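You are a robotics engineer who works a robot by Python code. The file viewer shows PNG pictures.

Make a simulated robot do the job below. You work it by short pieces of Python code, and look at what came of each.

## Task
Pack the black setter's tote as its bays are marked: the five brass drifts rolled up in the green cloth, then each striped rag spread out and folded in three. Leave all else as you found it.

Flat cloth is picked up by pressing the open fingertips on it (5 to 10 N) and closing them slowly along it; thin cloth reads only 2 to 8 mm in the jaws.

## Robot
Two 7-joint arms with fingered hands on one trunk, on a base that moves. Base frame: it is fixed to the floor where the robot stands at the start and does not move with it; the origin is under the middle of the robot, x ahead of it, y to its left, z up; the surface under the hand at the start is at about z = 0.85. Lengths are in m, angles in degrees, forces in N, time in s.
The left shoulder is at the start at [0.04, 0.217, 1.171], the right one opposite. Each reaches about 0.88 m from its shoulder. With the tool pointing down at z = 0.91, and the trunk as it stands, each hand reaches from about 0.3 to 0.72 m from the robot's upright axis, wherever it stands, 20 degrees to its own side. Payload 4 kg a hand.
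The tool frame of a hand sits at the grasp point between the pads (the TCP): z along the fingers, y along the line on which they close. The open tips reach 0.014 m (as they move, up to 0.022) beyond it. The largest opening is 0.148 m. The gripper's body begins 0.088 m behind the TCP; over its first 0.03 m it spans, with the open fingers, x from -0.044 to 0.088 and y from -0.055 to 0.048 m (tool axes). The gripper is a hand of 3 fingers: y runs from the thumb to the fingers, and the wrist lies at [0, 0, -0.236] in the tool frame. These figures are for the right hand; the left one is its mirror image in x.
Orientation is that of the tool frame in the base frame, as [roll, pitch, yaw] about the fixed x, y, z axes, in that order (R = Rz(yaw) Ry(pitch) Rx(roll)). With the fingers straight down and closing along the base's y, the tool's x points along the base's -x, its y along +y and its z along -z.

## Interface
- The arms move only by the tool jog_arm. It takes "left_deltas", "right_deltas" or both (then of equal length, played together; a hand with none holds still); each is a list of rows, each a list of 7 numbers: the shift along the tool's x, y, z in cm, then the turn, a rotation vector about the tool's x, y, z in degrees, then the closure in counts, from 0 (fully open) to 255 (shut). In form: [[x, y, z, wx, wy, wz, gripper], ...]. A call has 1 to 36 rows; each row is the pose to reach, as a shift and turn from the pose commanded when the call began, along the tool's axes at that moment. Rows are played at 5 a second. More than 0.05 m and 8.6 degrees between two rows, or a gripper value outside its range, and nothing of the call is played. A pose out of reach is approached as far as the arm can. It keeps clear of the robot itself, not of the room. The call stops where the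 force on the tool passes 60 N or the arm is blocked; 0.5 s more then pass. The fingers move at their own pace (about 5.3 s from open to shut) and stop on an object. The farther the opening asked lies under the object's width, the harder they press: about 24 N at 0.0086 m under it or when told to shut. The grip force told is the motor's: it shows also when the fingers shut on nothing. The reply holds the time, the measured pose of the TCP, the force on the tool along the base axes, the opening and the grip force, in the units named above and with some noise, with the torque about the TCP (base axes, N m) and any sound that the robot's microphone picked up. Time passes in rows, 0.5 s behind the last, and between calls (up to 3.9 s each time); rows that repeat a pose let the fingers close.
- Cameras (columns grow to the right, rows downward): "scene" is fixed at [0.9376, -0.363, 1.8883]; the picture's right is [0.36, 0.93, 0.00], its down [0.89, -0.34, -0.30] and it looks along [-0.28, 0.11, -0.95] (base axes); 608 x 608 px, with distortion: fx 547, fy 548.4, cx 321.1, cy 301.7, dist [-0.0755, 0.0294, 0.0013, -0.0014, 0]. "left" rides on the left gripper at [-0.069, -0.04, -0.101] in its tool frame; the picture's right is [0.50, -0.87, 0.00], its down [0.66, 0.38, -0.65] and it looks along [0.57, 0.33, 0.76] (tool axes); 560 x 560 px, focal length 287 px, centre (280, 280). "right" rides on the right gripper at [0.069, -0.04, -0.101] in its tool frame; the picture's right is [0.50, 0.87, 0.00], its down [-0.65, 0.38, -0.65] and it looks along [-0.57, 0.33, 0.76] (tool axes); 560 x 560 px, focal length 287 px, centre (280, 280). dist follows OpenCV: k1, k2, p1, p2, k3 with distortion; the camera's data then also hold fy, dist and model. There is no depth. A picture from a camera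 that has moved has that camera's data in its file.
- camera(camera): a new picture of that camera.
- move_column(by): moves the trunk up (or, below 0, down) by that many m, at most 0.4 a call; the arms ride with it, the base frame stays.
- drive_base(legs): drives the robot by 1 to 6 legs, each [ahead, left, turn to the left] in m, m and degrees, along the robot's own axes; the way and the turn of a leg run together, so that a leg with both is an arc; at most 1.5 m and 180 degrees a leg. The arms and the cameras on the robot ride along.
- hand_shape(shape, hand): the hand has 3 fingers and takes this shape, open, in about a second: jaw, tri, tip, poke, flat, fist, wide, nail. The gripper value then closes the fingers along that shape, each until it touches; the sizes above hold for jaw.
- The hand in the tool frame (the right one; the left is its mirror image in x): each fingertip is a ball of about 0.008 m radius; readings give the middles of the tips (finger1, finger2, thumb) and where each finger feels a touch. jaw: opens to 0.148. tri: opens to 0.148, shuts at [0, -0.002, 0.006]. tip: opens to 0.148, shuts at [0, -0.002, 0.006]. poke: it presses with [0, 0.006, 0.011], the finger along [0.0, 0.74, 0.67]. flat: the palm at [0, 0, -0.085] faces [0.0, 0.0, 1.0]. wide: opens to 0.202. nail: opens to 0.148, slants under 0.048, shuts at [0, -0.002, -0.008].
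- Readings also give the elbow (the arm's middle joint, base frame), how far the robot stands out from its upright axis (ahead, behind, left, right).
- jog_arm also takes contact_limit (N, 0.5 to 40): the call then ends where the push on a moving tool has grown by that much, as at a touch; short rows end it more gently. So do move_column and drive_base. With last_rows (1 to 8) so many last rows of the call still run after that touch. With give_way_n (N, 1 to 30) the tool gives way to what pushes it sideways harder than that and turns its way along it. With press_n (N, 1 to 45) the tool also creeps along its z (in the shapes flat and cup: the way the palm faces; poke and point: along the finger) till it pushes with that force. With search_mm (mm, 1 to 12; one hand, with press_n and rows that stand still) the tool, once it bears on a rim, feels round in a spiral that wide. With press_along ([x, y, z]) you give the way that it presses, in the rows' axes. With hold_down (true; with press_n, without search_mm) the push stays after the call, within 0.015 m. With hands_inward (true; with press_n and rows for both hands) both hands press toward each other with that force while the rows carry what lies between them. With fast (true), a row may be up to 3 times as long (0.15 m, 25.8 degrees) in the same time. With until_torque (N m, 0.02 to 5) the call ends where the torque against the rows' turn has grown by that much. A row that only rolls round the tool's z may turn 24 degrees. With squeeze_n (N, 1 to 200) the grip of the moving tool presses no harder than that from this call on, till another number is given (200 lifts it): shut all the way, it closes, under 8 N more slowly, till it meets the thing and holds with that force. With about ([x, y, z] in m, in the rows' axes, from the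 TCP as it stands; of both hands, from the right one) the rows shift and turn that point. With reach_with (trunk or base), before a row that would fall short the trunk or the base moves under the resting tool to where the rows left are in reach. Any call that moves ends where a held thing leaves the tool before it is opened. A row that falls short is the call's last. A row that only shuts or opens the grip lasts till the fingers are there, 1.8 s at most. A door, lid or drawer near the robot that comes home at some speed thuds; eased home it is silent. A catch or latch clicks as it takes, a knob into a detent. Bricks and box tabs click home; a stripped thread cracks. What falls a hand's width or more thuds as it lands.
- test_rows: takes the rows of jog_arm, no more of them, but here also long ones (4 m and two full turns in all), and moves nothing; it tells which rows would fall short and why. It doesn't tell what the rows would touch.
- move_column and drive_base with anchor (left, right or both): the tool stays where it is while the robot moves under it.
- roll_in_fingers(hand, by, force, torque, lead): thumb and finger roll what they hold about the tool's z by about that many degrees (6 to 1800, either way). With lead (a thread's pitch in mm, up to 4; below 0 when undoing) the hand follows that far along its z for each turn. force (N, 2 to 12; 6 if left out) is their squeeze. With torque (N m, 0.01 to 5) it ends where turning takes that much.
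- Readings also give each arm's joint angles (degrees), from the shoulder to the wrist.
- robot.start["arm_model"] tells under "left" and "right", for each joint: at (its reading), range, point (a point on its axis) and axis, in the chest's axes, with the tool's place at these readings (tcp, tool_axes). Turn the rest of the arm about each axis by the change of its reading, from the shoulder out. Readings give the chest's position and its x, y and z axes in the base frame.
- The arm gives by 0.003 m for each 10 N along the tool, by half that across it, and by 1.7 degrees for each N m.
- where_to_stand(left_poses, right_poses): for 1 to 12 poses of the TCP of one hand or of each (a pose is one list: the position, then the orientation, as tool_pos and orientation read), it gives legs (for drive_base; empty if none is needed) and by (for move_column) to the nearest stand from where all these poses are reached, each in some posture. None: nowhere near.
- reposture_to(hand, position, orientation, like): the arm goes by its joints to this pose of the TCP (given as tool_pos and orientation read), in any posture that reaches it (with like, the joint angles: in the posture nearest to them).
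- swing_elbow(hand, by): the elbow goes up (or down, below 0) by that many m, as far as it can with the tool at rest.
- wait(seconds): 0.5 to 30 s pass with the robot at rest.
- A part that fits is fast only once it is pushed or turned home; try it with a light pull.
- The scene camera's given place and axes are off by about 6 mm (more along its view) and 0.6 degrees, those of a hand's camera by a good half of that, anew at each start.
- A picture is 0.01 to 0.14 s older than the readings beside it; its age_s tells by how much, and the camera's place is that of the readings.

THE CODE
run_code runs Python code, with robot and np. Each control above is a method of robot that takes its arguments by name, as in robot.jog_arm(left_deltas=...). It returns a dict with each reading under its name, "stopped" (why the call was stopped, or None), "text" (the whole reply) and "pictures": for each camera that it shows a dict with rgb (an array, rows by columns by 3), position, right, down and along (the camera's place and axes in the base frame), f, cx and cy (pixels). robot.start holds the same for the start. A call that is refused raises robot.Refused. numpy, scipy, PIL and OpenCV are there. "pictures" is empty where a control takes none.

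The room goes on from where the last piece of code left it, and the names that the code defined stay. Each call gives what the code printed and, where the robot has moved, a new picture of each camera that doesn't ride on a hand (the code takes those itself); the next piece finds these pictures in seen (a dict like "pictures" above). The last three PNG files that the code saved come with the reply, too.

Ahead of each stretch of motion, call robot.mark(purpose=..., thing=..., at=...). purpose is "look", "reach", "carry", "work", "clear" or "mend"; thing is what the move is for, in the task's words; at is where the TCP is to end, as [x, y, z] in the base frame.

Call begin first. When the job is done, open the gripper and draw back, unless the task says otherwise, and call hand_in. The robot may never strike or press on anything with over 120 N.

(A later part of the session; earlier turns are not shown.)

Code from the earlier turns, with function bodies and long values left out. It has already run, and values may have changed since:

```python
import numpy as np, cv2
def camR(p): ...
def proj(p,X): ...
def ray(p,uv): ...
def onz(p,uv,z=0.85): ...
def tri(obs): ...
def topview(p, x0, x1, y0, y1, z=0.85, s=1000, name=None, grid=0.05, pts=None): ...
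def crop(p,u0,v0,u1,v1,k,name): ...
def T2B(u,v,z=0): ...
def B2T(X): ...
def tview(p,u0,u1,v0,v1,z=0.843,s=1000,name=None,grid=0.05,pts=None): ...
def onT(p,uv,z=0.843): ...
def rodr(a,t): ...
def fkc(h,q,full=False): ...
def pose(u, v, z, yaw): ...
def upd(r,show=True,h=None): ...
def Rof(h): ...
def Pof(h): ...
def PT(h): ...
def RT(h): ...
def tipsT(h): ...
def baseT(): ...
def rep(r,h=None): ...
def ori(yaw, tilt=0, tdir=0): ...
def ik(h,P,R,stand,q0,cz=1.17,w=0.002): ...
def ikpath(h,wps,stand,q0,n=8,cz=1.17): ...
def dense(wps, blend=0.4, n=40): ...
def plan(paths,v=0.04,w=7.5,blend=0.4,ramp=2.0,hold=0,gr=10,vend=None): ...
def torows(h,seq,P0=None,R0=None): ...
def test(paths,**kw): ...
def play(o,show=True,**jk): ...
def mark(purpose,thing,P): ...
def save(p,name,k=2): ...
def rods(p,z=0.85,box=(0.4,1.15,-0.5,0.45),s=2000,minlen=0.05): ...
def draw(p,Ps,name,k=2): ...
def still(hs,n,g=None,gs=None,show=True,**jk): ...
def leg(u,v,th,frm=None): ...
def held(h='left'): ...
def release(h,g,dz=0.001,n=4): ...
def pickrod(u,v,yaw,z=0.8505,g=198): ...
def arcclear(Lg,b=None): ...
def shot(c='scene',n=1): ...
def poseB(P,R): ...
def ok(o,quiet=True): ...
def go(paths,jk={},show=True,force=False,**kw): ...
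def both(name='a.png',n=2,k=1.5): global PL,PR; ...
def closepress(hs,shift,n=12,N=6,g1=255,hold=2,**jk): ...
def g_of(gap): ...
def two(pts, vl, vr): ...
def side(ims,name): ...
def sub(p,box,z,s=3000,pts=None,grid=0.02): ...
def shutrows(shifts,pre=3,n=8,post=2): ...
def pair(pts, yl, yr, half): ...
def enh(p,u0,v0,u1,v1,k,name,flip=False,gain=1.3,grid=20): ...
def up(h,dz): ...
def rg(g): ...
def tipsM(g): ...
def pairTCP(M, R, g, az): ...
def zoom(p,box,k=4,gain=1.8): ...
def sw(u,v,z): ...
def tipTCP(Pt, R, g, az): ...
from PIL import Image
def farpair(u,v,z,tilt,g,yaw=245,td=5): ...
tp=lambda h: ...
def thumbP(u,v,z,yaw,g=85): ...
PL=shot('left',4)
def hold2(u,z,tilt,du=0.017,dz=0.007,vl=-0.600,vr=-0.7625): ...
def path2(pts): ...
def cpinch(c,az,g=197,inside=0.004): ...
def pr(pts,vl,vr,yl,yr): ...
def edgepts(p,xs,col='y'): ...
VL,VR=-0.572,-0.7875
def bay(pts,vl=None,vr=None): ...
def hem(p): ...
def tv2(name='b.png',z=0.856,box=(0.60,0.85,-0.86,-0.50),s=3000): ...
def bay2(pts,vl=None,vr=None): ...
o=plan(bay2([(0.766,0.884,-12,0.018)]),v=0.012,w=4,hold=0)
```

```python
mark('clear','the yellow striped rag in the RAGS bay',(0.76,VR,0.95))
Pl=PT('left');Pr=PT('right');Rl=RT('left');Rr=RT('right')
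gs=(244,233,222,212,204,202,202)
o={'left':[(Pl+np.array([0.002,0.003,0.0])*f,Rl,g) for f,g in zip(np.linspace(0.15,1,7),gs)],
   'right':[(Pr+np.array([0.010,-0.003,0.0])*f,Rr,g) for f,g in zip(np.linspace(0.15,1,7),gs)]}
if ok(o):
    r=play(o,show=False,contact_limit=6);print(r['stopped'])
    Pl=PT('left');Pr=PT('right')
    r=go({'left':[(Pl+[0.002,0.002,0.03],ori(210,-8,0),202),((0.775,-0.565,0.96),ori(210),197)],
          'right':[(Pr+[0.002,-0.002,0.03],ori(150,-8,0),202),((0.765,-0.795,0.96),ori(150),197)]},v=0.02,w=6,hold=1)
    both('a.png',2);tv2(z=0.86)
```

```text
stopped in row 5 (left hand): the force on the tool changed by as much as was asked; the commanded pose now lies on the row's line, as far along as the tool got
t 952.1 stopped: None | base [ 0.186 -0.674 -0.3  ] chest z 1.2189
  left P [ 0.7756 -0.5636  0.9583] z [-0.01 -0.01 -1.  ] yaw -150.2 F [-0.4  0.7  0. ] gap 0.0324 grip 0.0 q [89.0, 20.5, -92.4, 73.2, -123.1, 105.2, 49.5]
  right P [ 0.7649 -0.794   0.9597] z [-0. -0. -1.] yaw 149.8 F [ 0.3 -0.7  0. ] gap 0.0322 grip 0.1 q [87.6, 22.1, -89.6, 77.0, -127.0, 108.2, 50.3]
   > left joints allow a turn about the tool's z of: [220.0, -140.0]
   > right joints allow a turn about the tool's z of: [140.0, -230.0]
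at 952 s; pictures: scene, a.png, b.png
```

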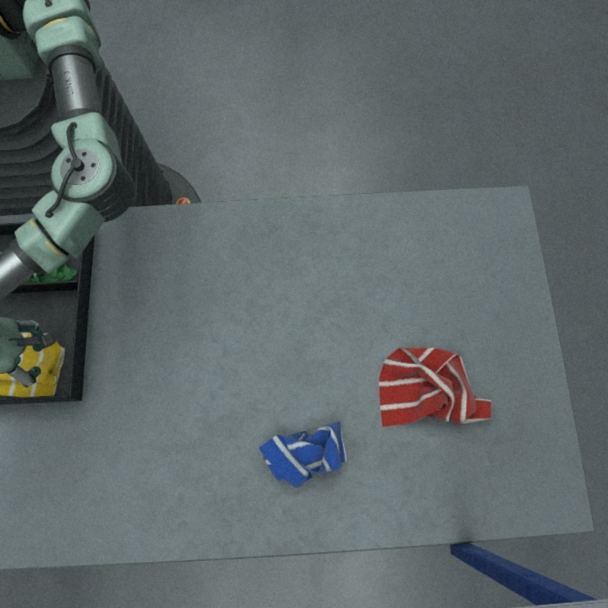

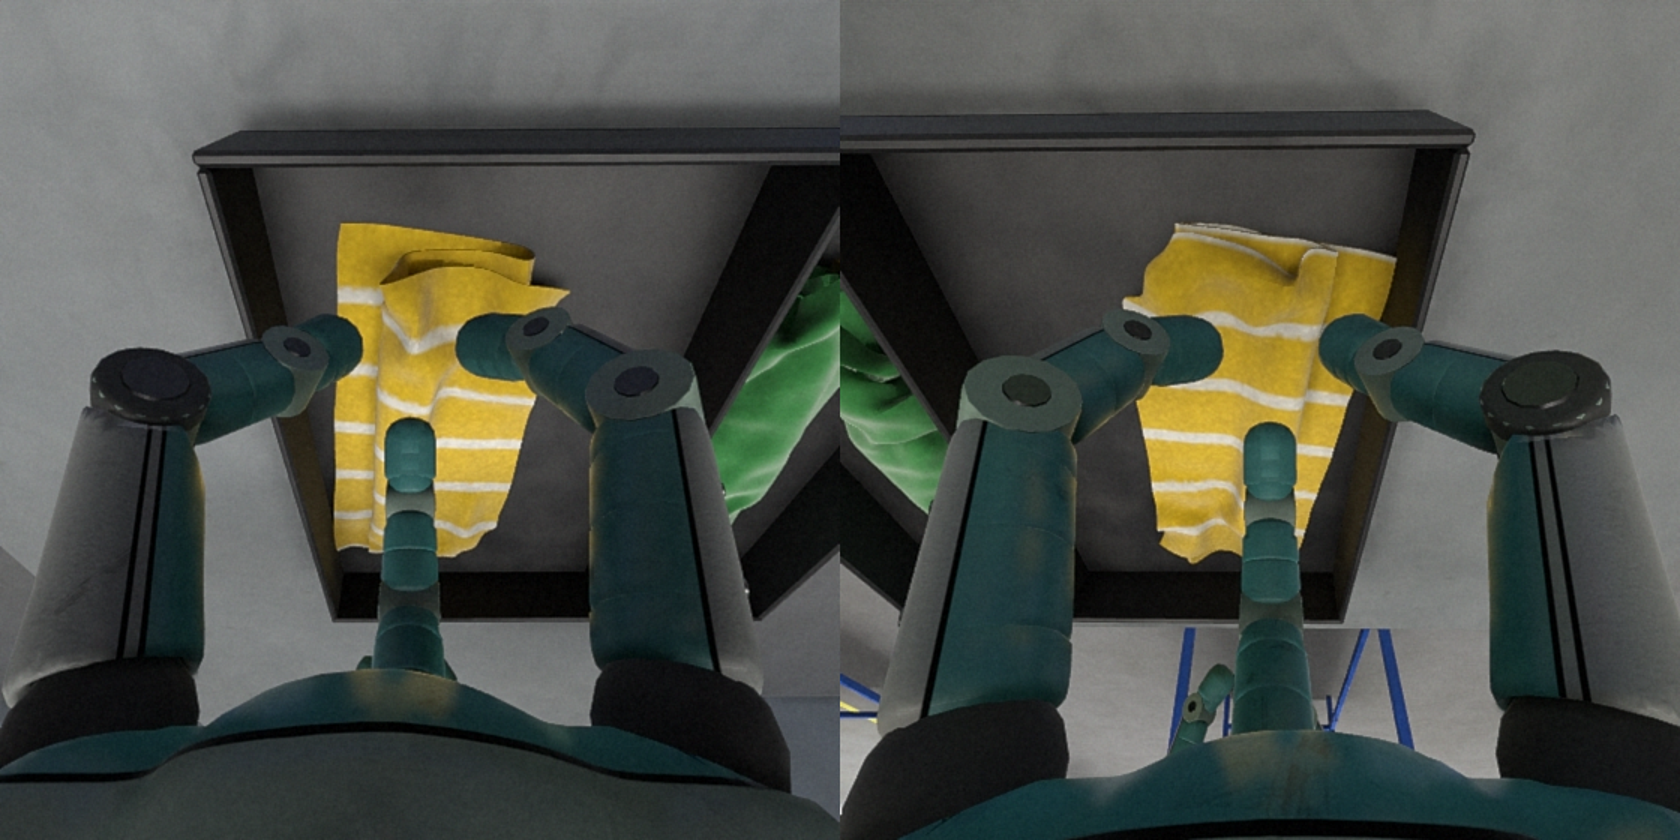

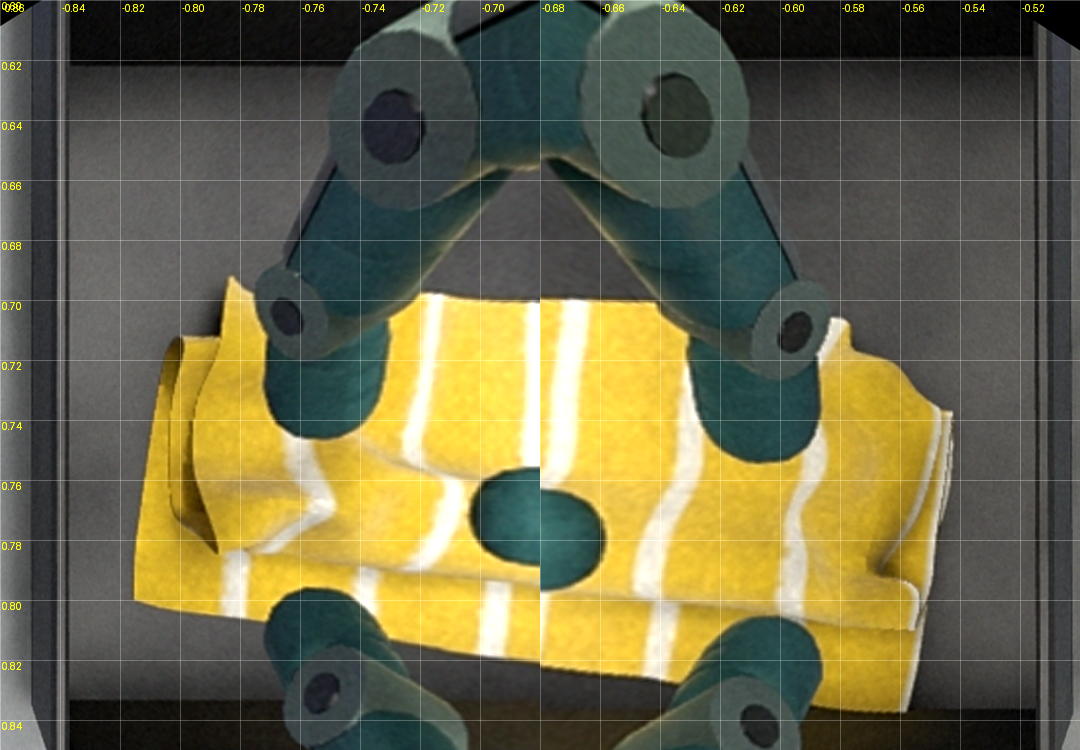

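```python
mark('work','the yellow striped rag: smooth the fold flat',(0.775,-0.762,0.873))
Rl=ori(236);Rr=ori(116)
pp={'left':[((0.755,-0.595,0.915),Rl,168),((0.753,-0.598,0.879),Rl,168)],'right':[((0.737,-0.765,0.915),Rr,168),((0.735,-0.762,0.879),Rr,168)]}
o=plan(pp,v=0.02,w=7)
if ok(o,False):
    r=play(o,show=False);print(r['stopped'])
    Pl=PT('left');Pr=PT('right')
    o={'left':[(Pl,Rl,168)]*2+[(Pl+np.array([0.022,0,0])*f,Rl,168) for f in np.linspace(0.125,1,8)],
       'right':[(Pr,Rr,168)]*2+[(Pr+np.array([0.034,0,0])*f,Rr,168) for f in np.linspace(0.125,1,8)]}
    r=play(o,press_n=3)
    both('a.png',2);tv2(z=0.858)
```

```text
9 rows; every row is in reach
None
t 957.6 stopped: None | base [ 0.186 -0.674 -0.3  ] chest z 1.219
  left P [ 0.7762 -0.5974  0.873 ] z [ 0.  0. -1.] yaw -124.1 F [-0.3  0.1  1.8] gap 0.0501 grip 0.1 q [78.8, 14.6, -89.8, 66.8, -130.2, 100.0, 78.0]
  right P [ 0.7683 -0.7615  0.8718] z [ 0.  0. -1.] yaw 116.0 F [-1.1 -0.4  3.4] gap 0.0498 grip 0.1 q [76.1, 16.4, -85.3, 70.1, -135.4, 103.6, 85.0]
   > left joints allow a turn about the tool's z of: [250.0, -110.0]
   > right joints allow a turn about the tool's z of: [100.0, -260.0]
at 958 s; pictures: scene, a.png, b.png
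```

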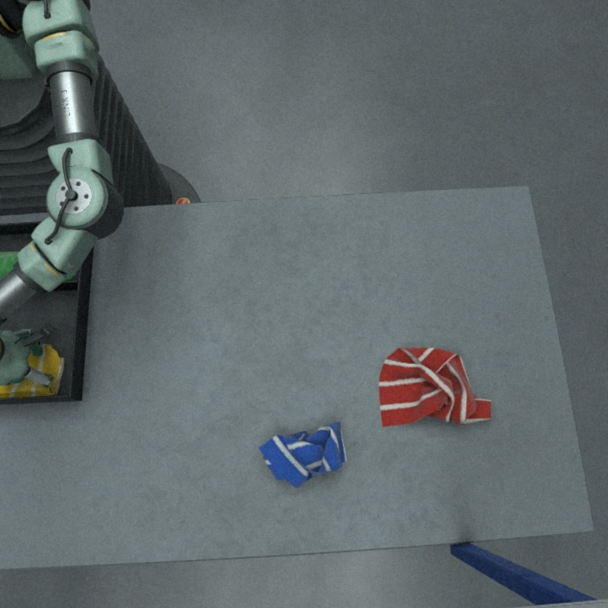

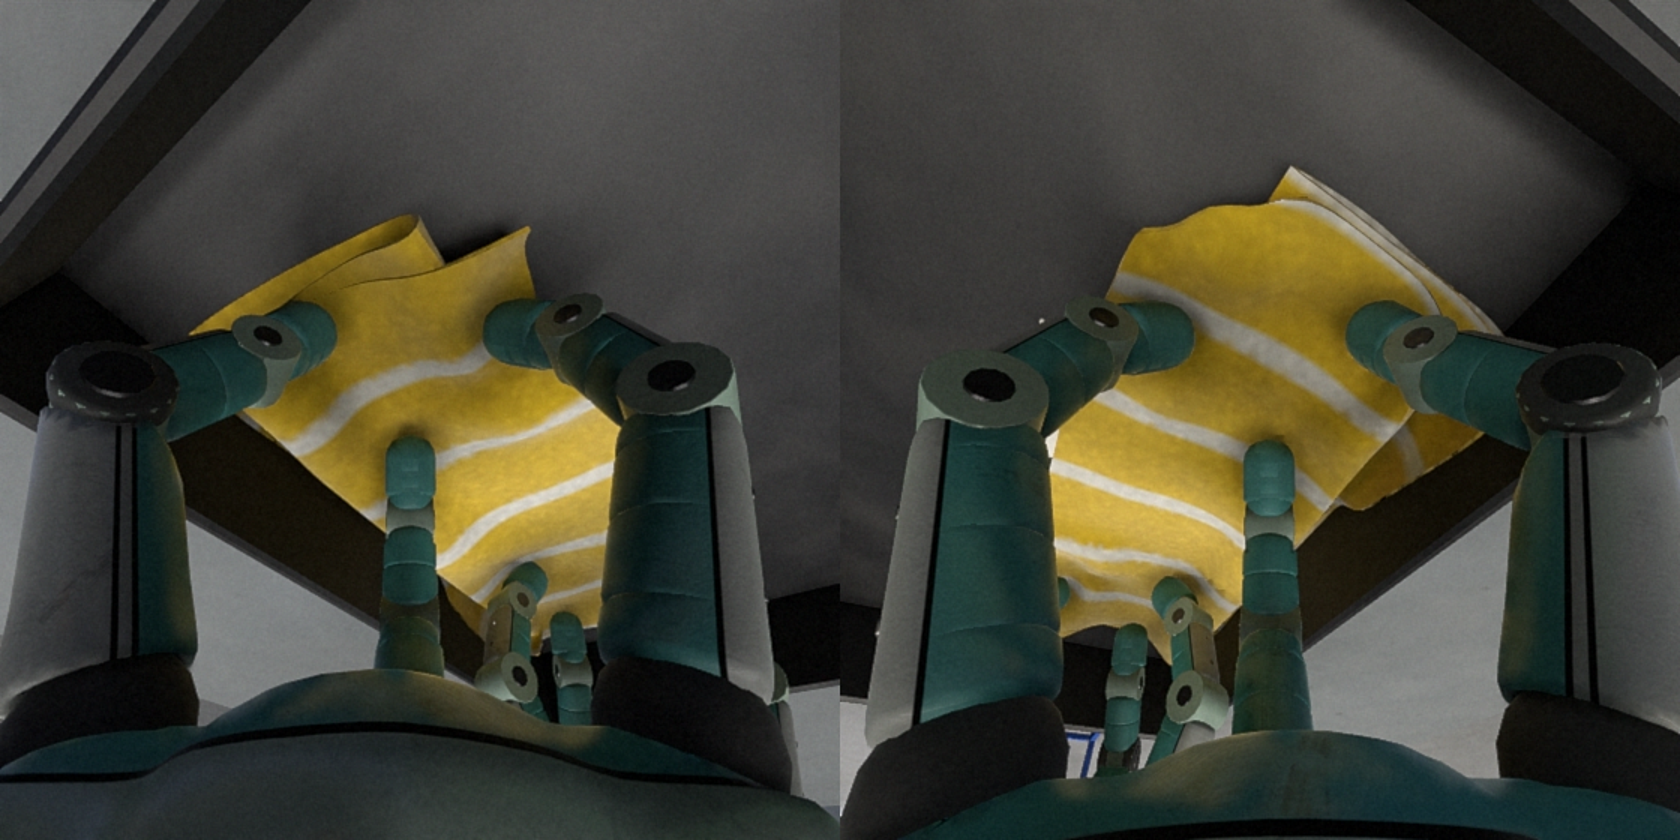

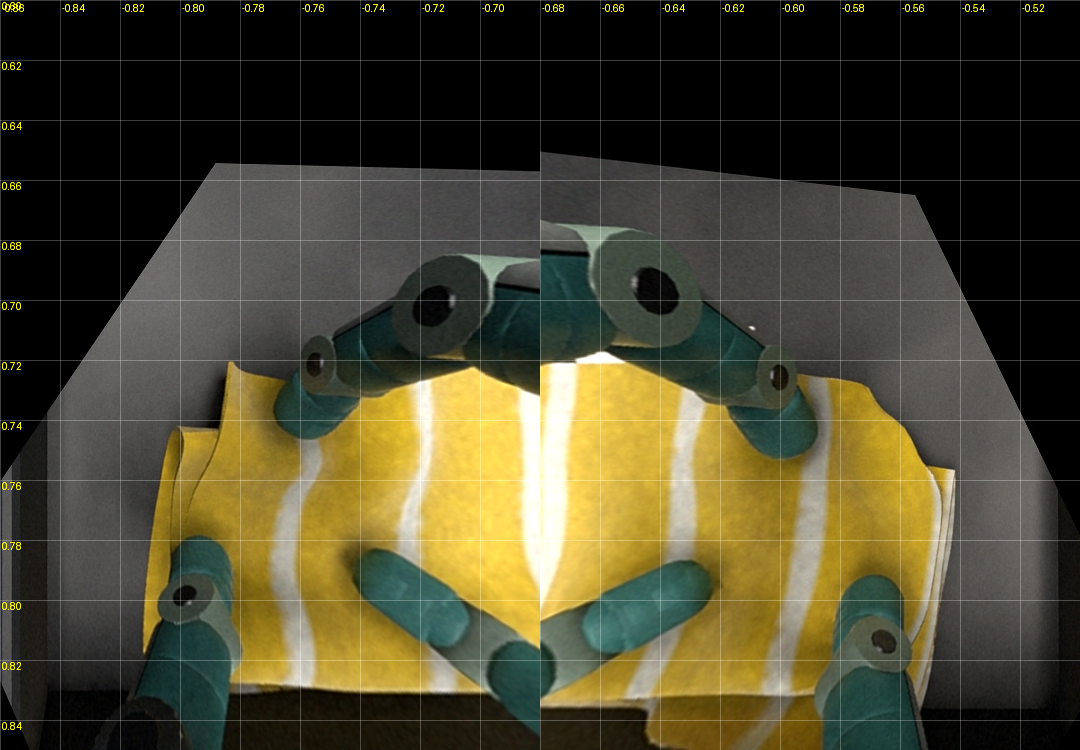

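```python
Pl=PT('left');Pr=PT('right')
mark('clear','the yellow striped rag in the RAGS bay',(0.74,-0.775,0.97))
r=go({'left':[(Pl+[0,0,0.025],Rl,168),((0.755,-0.56,0.975),ori(215),190)],'right':[(Pr+[0,0,0.025],Rr,168),((0.74,-0.785,0.975),ori(145),190)]},v=0.025,hold=1)
both('a.png',2);tv2(z=0.858)
S=shot('scene',12)
tview(S,0.74,1.05,-0.22,0.30,z=0.86,s=3200,name='t.png')
```

```text
t 959.7 stopped: None | base [ 0.186 -0.674 -0.3  ] chest z 1.2189
  left P [ 0.7549 -0.5597  0.9744] z [-0.  0. -1.] yaw -144.8 F [0.3 0.5 0. ] gap 0.0368 grip 0.0 q [90.5, 23.4, -92.1, 80.6, -123.4, 106.9, 58.6]
  right P [ 0.7404 -0.7857  0.9736] z [-0.  0. -1.] yaw 145.1 F [ 0.  -0.7 -0.2] gap 0.0387 grip 0.1 q [88.6, 23.9, -88.9, 84.4, -126.9, 109.7, 59.9]
   > left joints allow a turn about the tool's z of: [230.0, -130.0]
   > right joints allow a turn about the tool's z of: [130.0, -240.0]
at 960 s; pictures: scene, a.png, b.png, t.png
```

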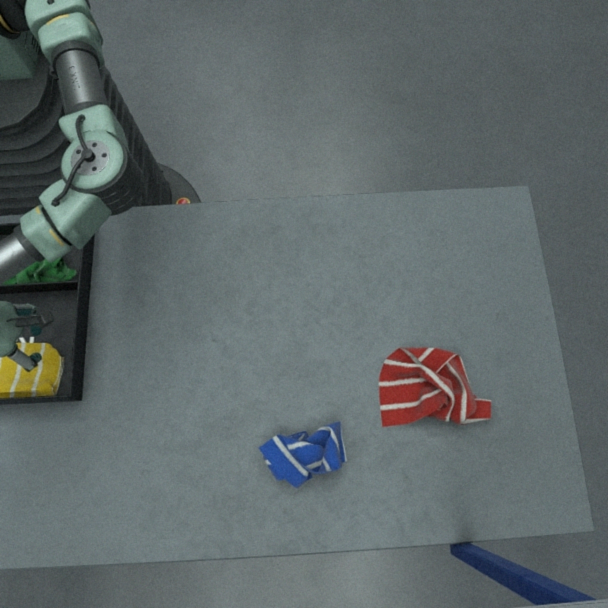

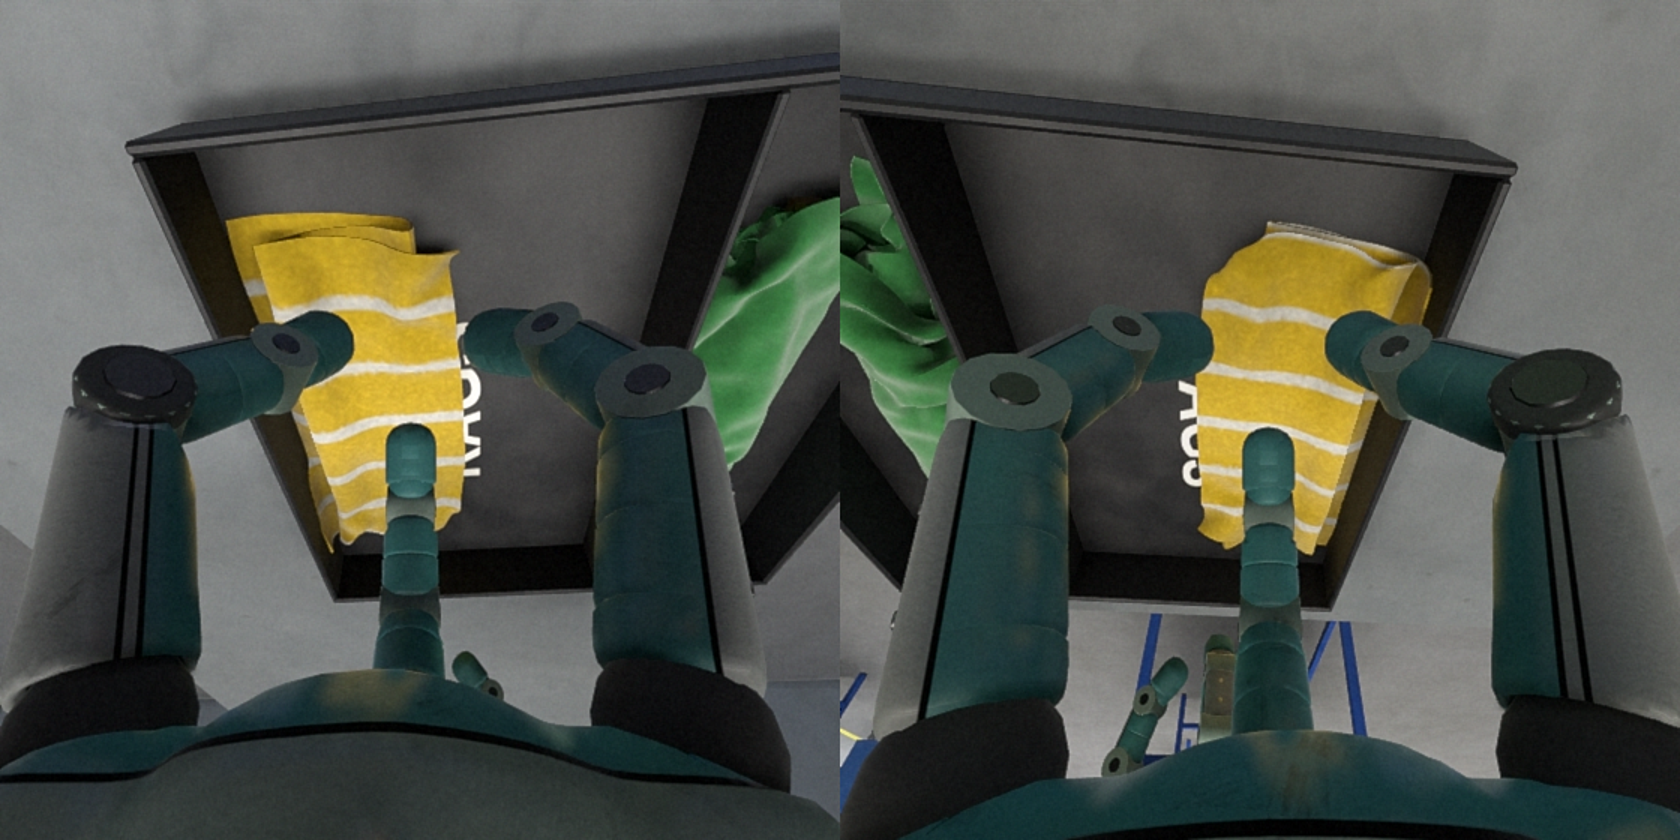

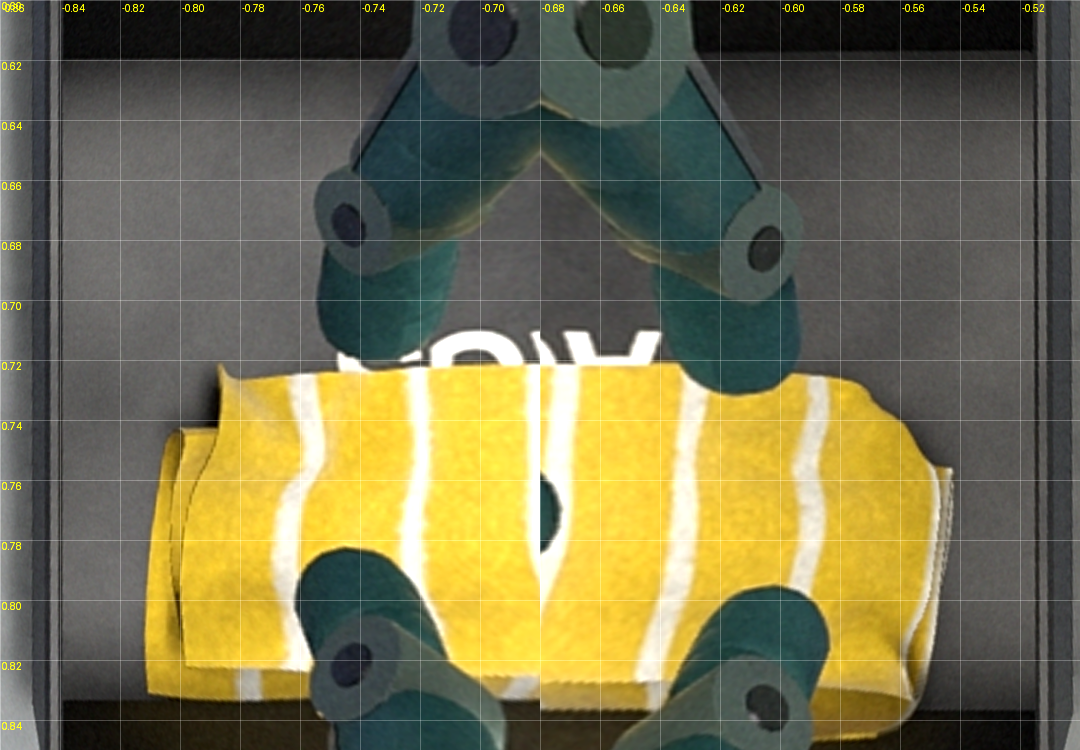

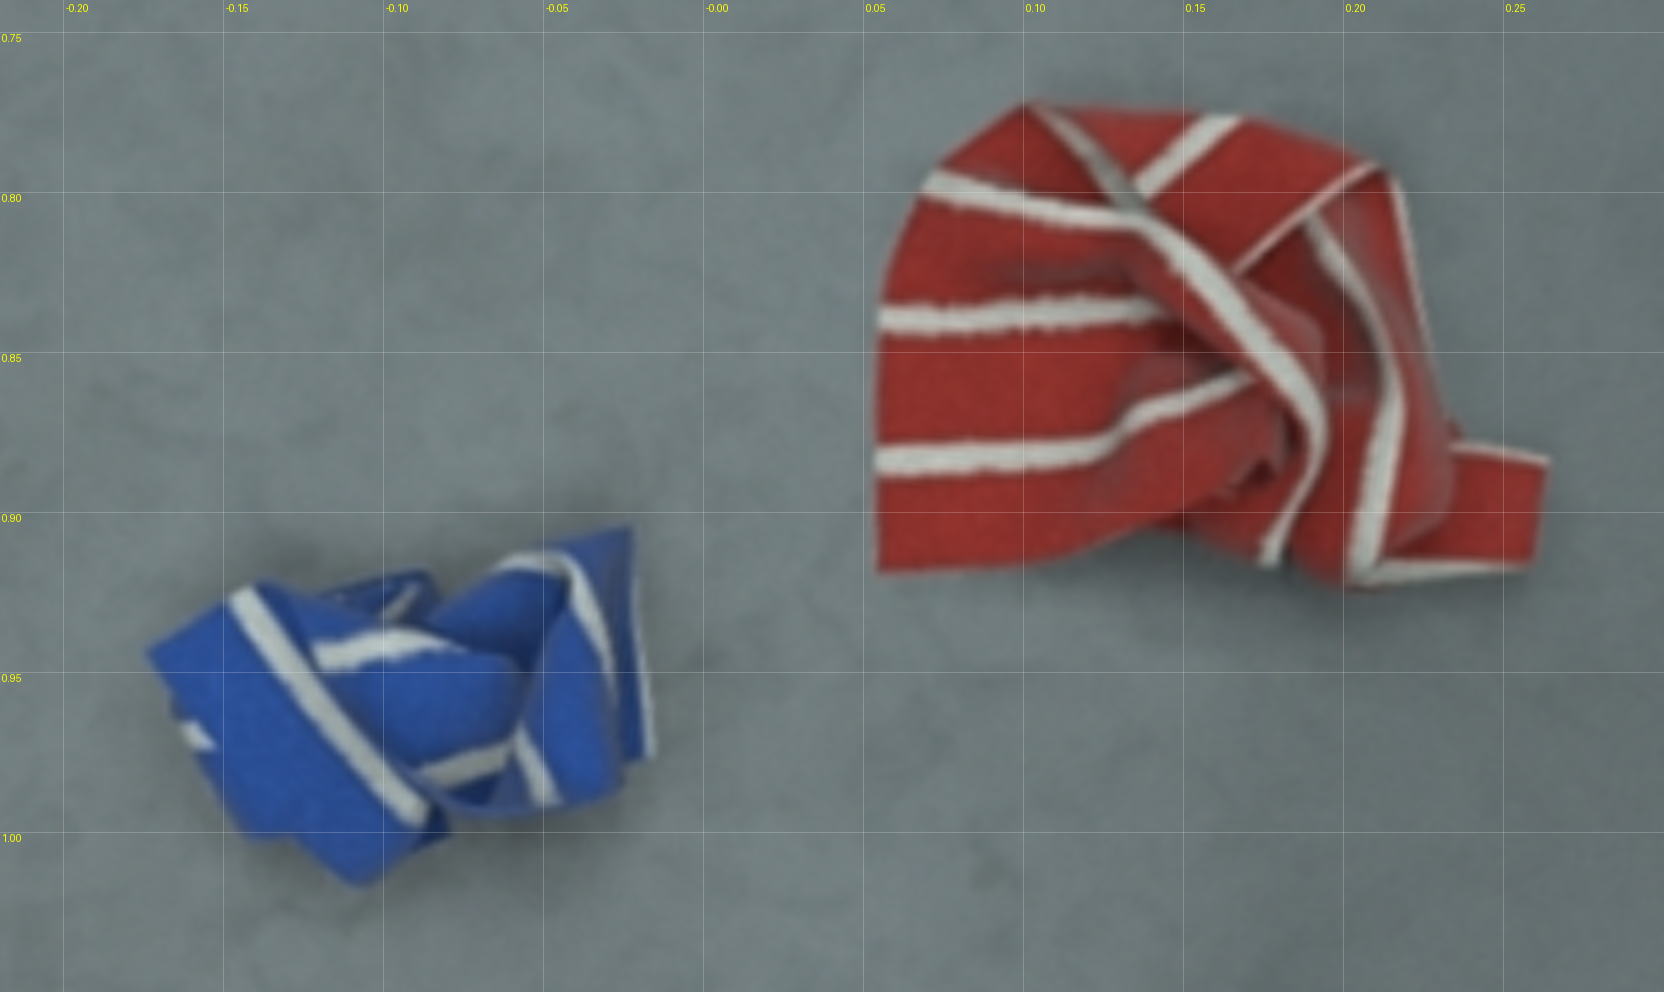

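```python
L=leg(0.182,-0.235,-22);print(L,arcclear(L))
mark('reach','the blue striped rag',(0.92,-0.035,0.868))
r=upd(robot.drive_base(legs=[L]))
pp={'left':[((0.89,-0.07,0.975),ori(150,8,0),195)]}
o=plan(pp,v=0.04,hold=1)
if ok(o,False):
    r=play(o)
    both('a.png',3)
```

```text
[-0.08905379393682536, 0.43280802503868154, -21.7] [0.038 0.042 0.046 0.047 0.047 0.046 0.044 0.039 0.034 0.027 0.018]
t 962.8 stopped: None | base [  0.178  -0.244 -21.1  ] chest z 1.219
  left P [ 0.7505 -0.3424  0.9743] z [-0. -0. -1.] yaw -166.1 F [0.4 0.  0.2] gap 0.0369 grip 0.0 q [90.5, 23.3, -92.1, 80.5, -123.4, 106.9, 58.5]
  right P [ 0.6552 -0.5475  0.9741] z [-0.  0. -1.] yaw 123.8 F [-0.5 -0.8  0.3] gap 0.0387 grip 0.0 q [88.6, 23.8, -88.9, 84.4, -126.9, 109.8, 59.9]
11 rows; every row is in reach
t 966.0 stopped: None | base [  0.178  -0.244 -21.1  ] chest z 1.219
  left P [ 0.8894 -0.0708  0.9755] z [ 0.14  0.   -0.99] yaw 149.9 F [0.2 0.8 0.2] gap 0.0347 grip 0.0 q [95.7, 50.6, -101.7, 72.7, -118.2, 93.4, -14.0]
   > left joints allow a turn about the tool's z of: [160.0, -210.0]
at 966 s; pictures: scene, a.png
```

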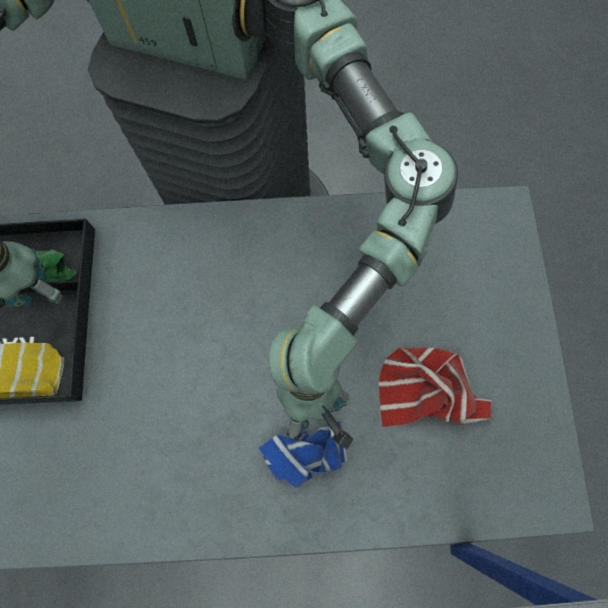

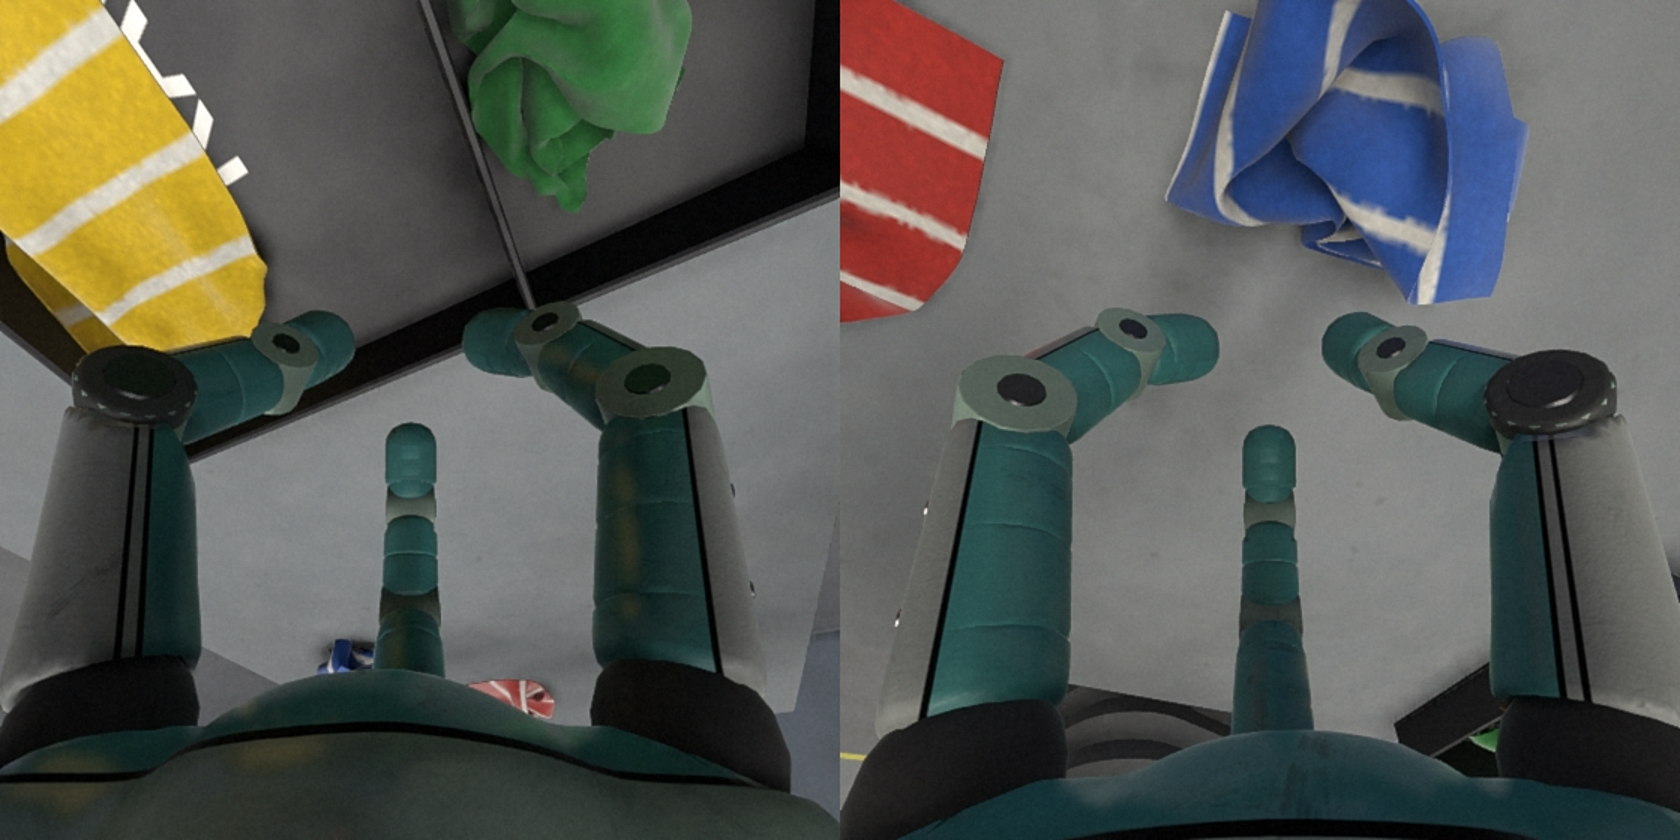

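```python
S1=S  # unobstructed scene picture
Image.fromarray(zoom(PL,(200,0,480,220),6,1.4)).save('a.png')
Image.fromarray(zoom(S1,(250,410,360,495),12,1.5)).save('z.png')
def sp(u,v,z=0.86): return proj(S1,T2B(u,v,z))[0]
for nm,uv,s in [('BA',(1167,202),sp(0.904,-0.022)),('BA2',(1228,11),sp(0.977,-0.015)),('BB',(1495,296),sp(0.943,-0.174)),('st',(1428,303),sp(0.924,-0.143))]:
    X,e=tri([(PL,((uv[0]-840)/1.5,uv[1]/1.5)),(S1,s)]);print(nm,B2T(X).round(3),e)
```

```text
BA [ 0.903 -0.02   0.843] [array([1.2, 0.9]), array([0.5, 0.1])]
BA2 [ 0.977 -0.015  0.866] [array([0.4, 0.3]), array([ 0.1, -0. ])]
BB [ 0.947 -0.17   0.893] [array([-1.9,  2.9]), array([0.2, 1.2])]
st [ 0.929 -0.14   0.9  ] [array([-2.1,  3. ]), array([0.1, 1.3])]
at 966 s; pictures: a.png, z.png
```

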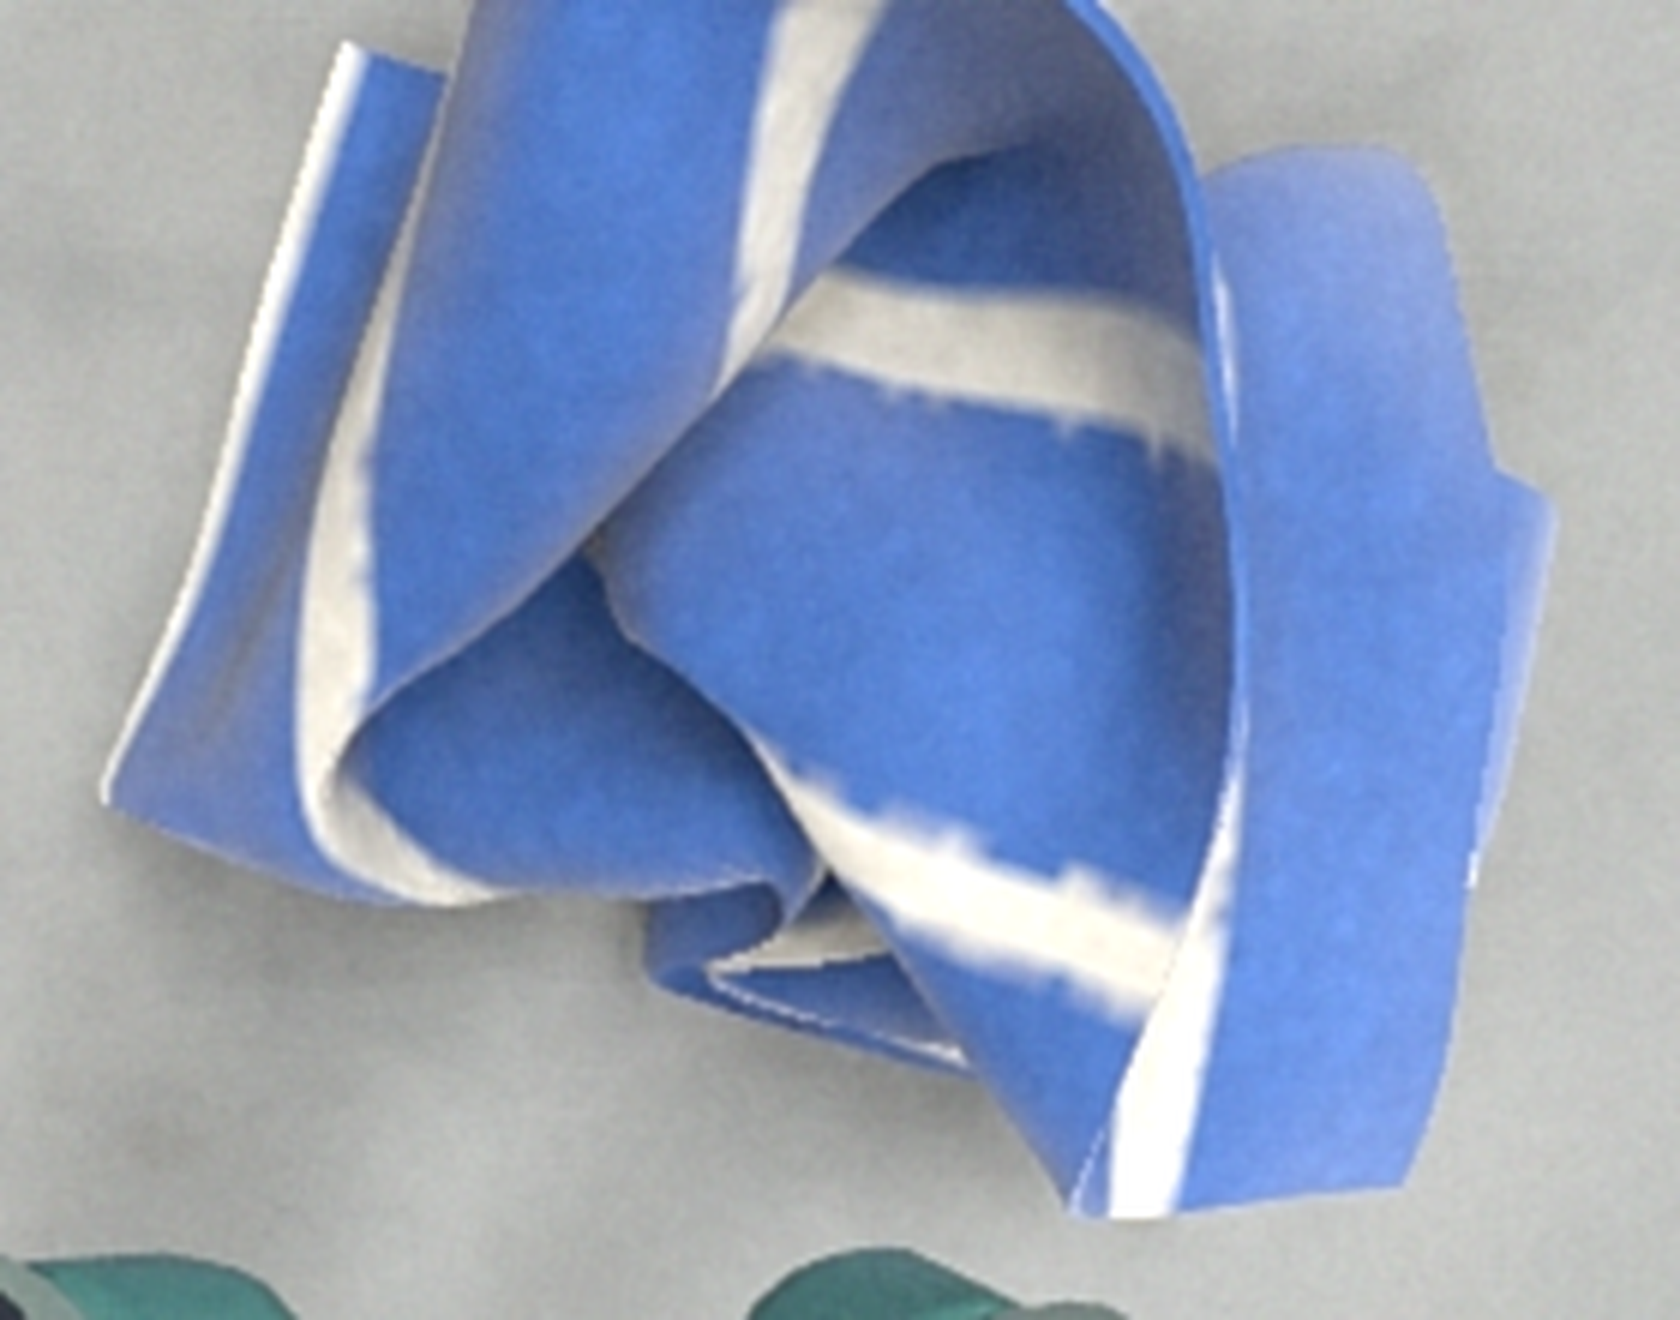

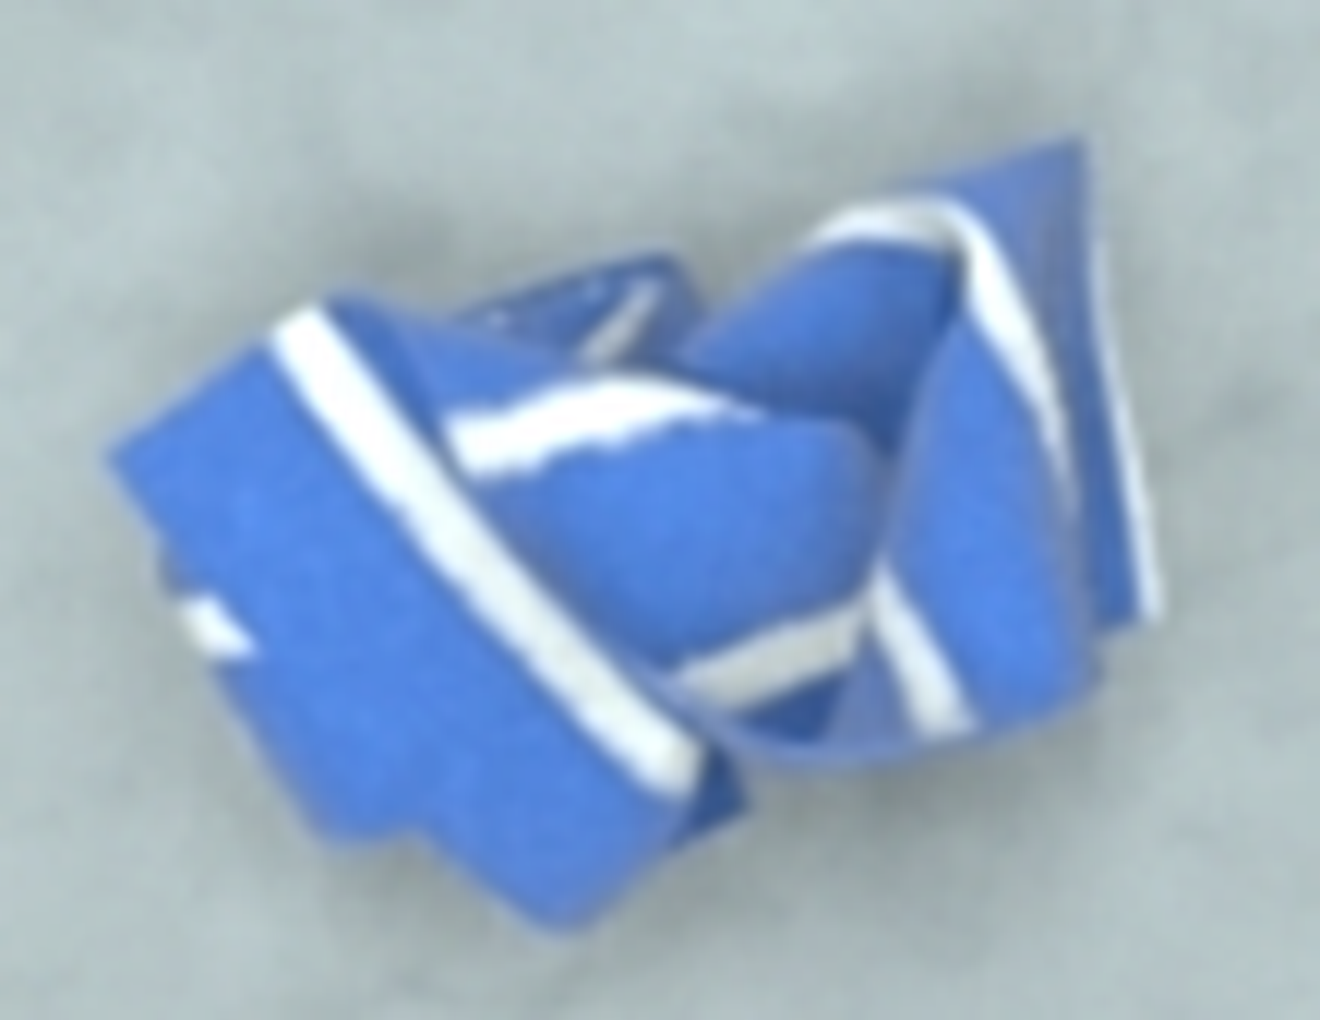

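```python
L=leg(0.178,-0.08,38);print(L,arcclear(L))
mark('reach','the blue striped rag: its top corner',(0.95,-0.15,0.87))
assert arcclear(L).min()>0.012
r=upd(robot.drive_base(legs=[L]))
pp={'right':[((0.90,-0.08,0.965),ori(195),190),((0.935,-0.15,0.945),ori(200),192)],
    'left':[((0.52,0.45,0.975),ori(185),195),((0.56,0.30,0.975),ori(180),195)]}
o=plan(pp,v=0.045,hold=1)
if ok(o,False):
    r=play(o)
    both('a.png',3)
```

```text
[0.025310952170926382, 0.16955213680009906, 59.100000000000016] [0.023 0.02  0.02  0.023 0.021 0.013 0.007 0.005 0.007 0.012 0.02 ]
Traceback (most recent call last):
  File "code245", line 3, in <module>
    assert arcclear(L).min()>0.012
           ^^^^^^^^^^^^^^^^^^^^^^^
AssertionError
at 966 s; pictures: none, as the robot has not moved
```

```python
mid=np.array([0.172,-0.16,8.0])
L1=leg(*mid);L2=leg(0.178,-0.08,38,frm=mid);print(L1,L2,arcclear(L1),arcclear(L2,mid))
assert min(arcclear(L1).min(),arcclear(L2,mid).min())>0.012
r=upd(robot.drive_base(legs=[L1,L2]))
pp={'right':[((0.89,-0.07,0.965),ori(192),190),((0.935,-0.15,0.945),ori(200),192)],
    'left':[((0.50,0.46,0.975),ori(195),195),((0.56,0.30,0.975),ori(185),195)]}
o=plan(pp,v=0.045,hold=1)
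if ok(o,False):
    r=play(o)
    both('a.png',3)
```

```text
[-0.01558682621003966, 0.08360812867622663, 29.1] [0.037205064478120956, 0.07211698636478125, 29.999999999999996] [0.023 0.024 0.025 0.027 0.03  0.034 0.039 0.045 0.044 0.042 0.041] [0.041 0.035 0.03  0.026 0.022 0.02  0.018 0.017 0.017 0.018 0.02 ]
t 971.5 stopped: stopped in leg 2: the robot was blocked (no touch is felt); the commanded pose is now the measured one | base [ 0.182 -0.087 35.   ] chest z 1.2189
  left P [0.4296 0.6002 0.9769] z [ 0.08  0.12 -0.99] yaw -153.8 F [-0.2 -0.3  0. ] gap 0.0347 grip 0.1 q [95.7, 50.6, -101.8, 72.8, -118.3, 93.4, -14.0]
  right P [0.6966 0.1412 0.9755] z [-0.  0. -1.] yaw -179.9 F [ 0.4 -0.2  0.1] gap 0.0387 grip 0.0 q [88.6, 23.8, -88.9, 84.3, -126.9, 109.7, 59.9]
   > the trunk leant on something, up to 52 N
   > stops so far: 1
   > stopped in leg 2: the robot was blocked (no touch is felt); the commanded pose is now the measured one
14 rows; every row is in reach
t 974.9 stopped: None | base [ 0.183 -0.087 34.5  ] chest z 1.2189
  left P [0.5644 0.2977 0.9743] z [-0.  0. -1.] yaw -175.4 F [-0.3  0.5  0.6] gap 0.0347 grip 0.1 q [94.6, 23.9, -98.6, 89.5, -116.9, 100.3, 4.5]
  right P [ 0.9351 -0.1567  0.9447] z [ 0. -0. -1.] yaw -160.8 F [ 0.5 -0.5  0.4] gap 0.0377 grip 0.1 q [89.4, 49.1, -97.7, 53.1, -116.2, 100.0, -11.8]
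   > left joints allow a turn about the tool's z of: [180.0, -190.0]
   > right joints allow a turn about the tool's z of: [190.0, -160.0]
   > the trunk leant on something, up to 21 N
   > stops so far: 1
at 975 s; pictures: scene, a.png
```

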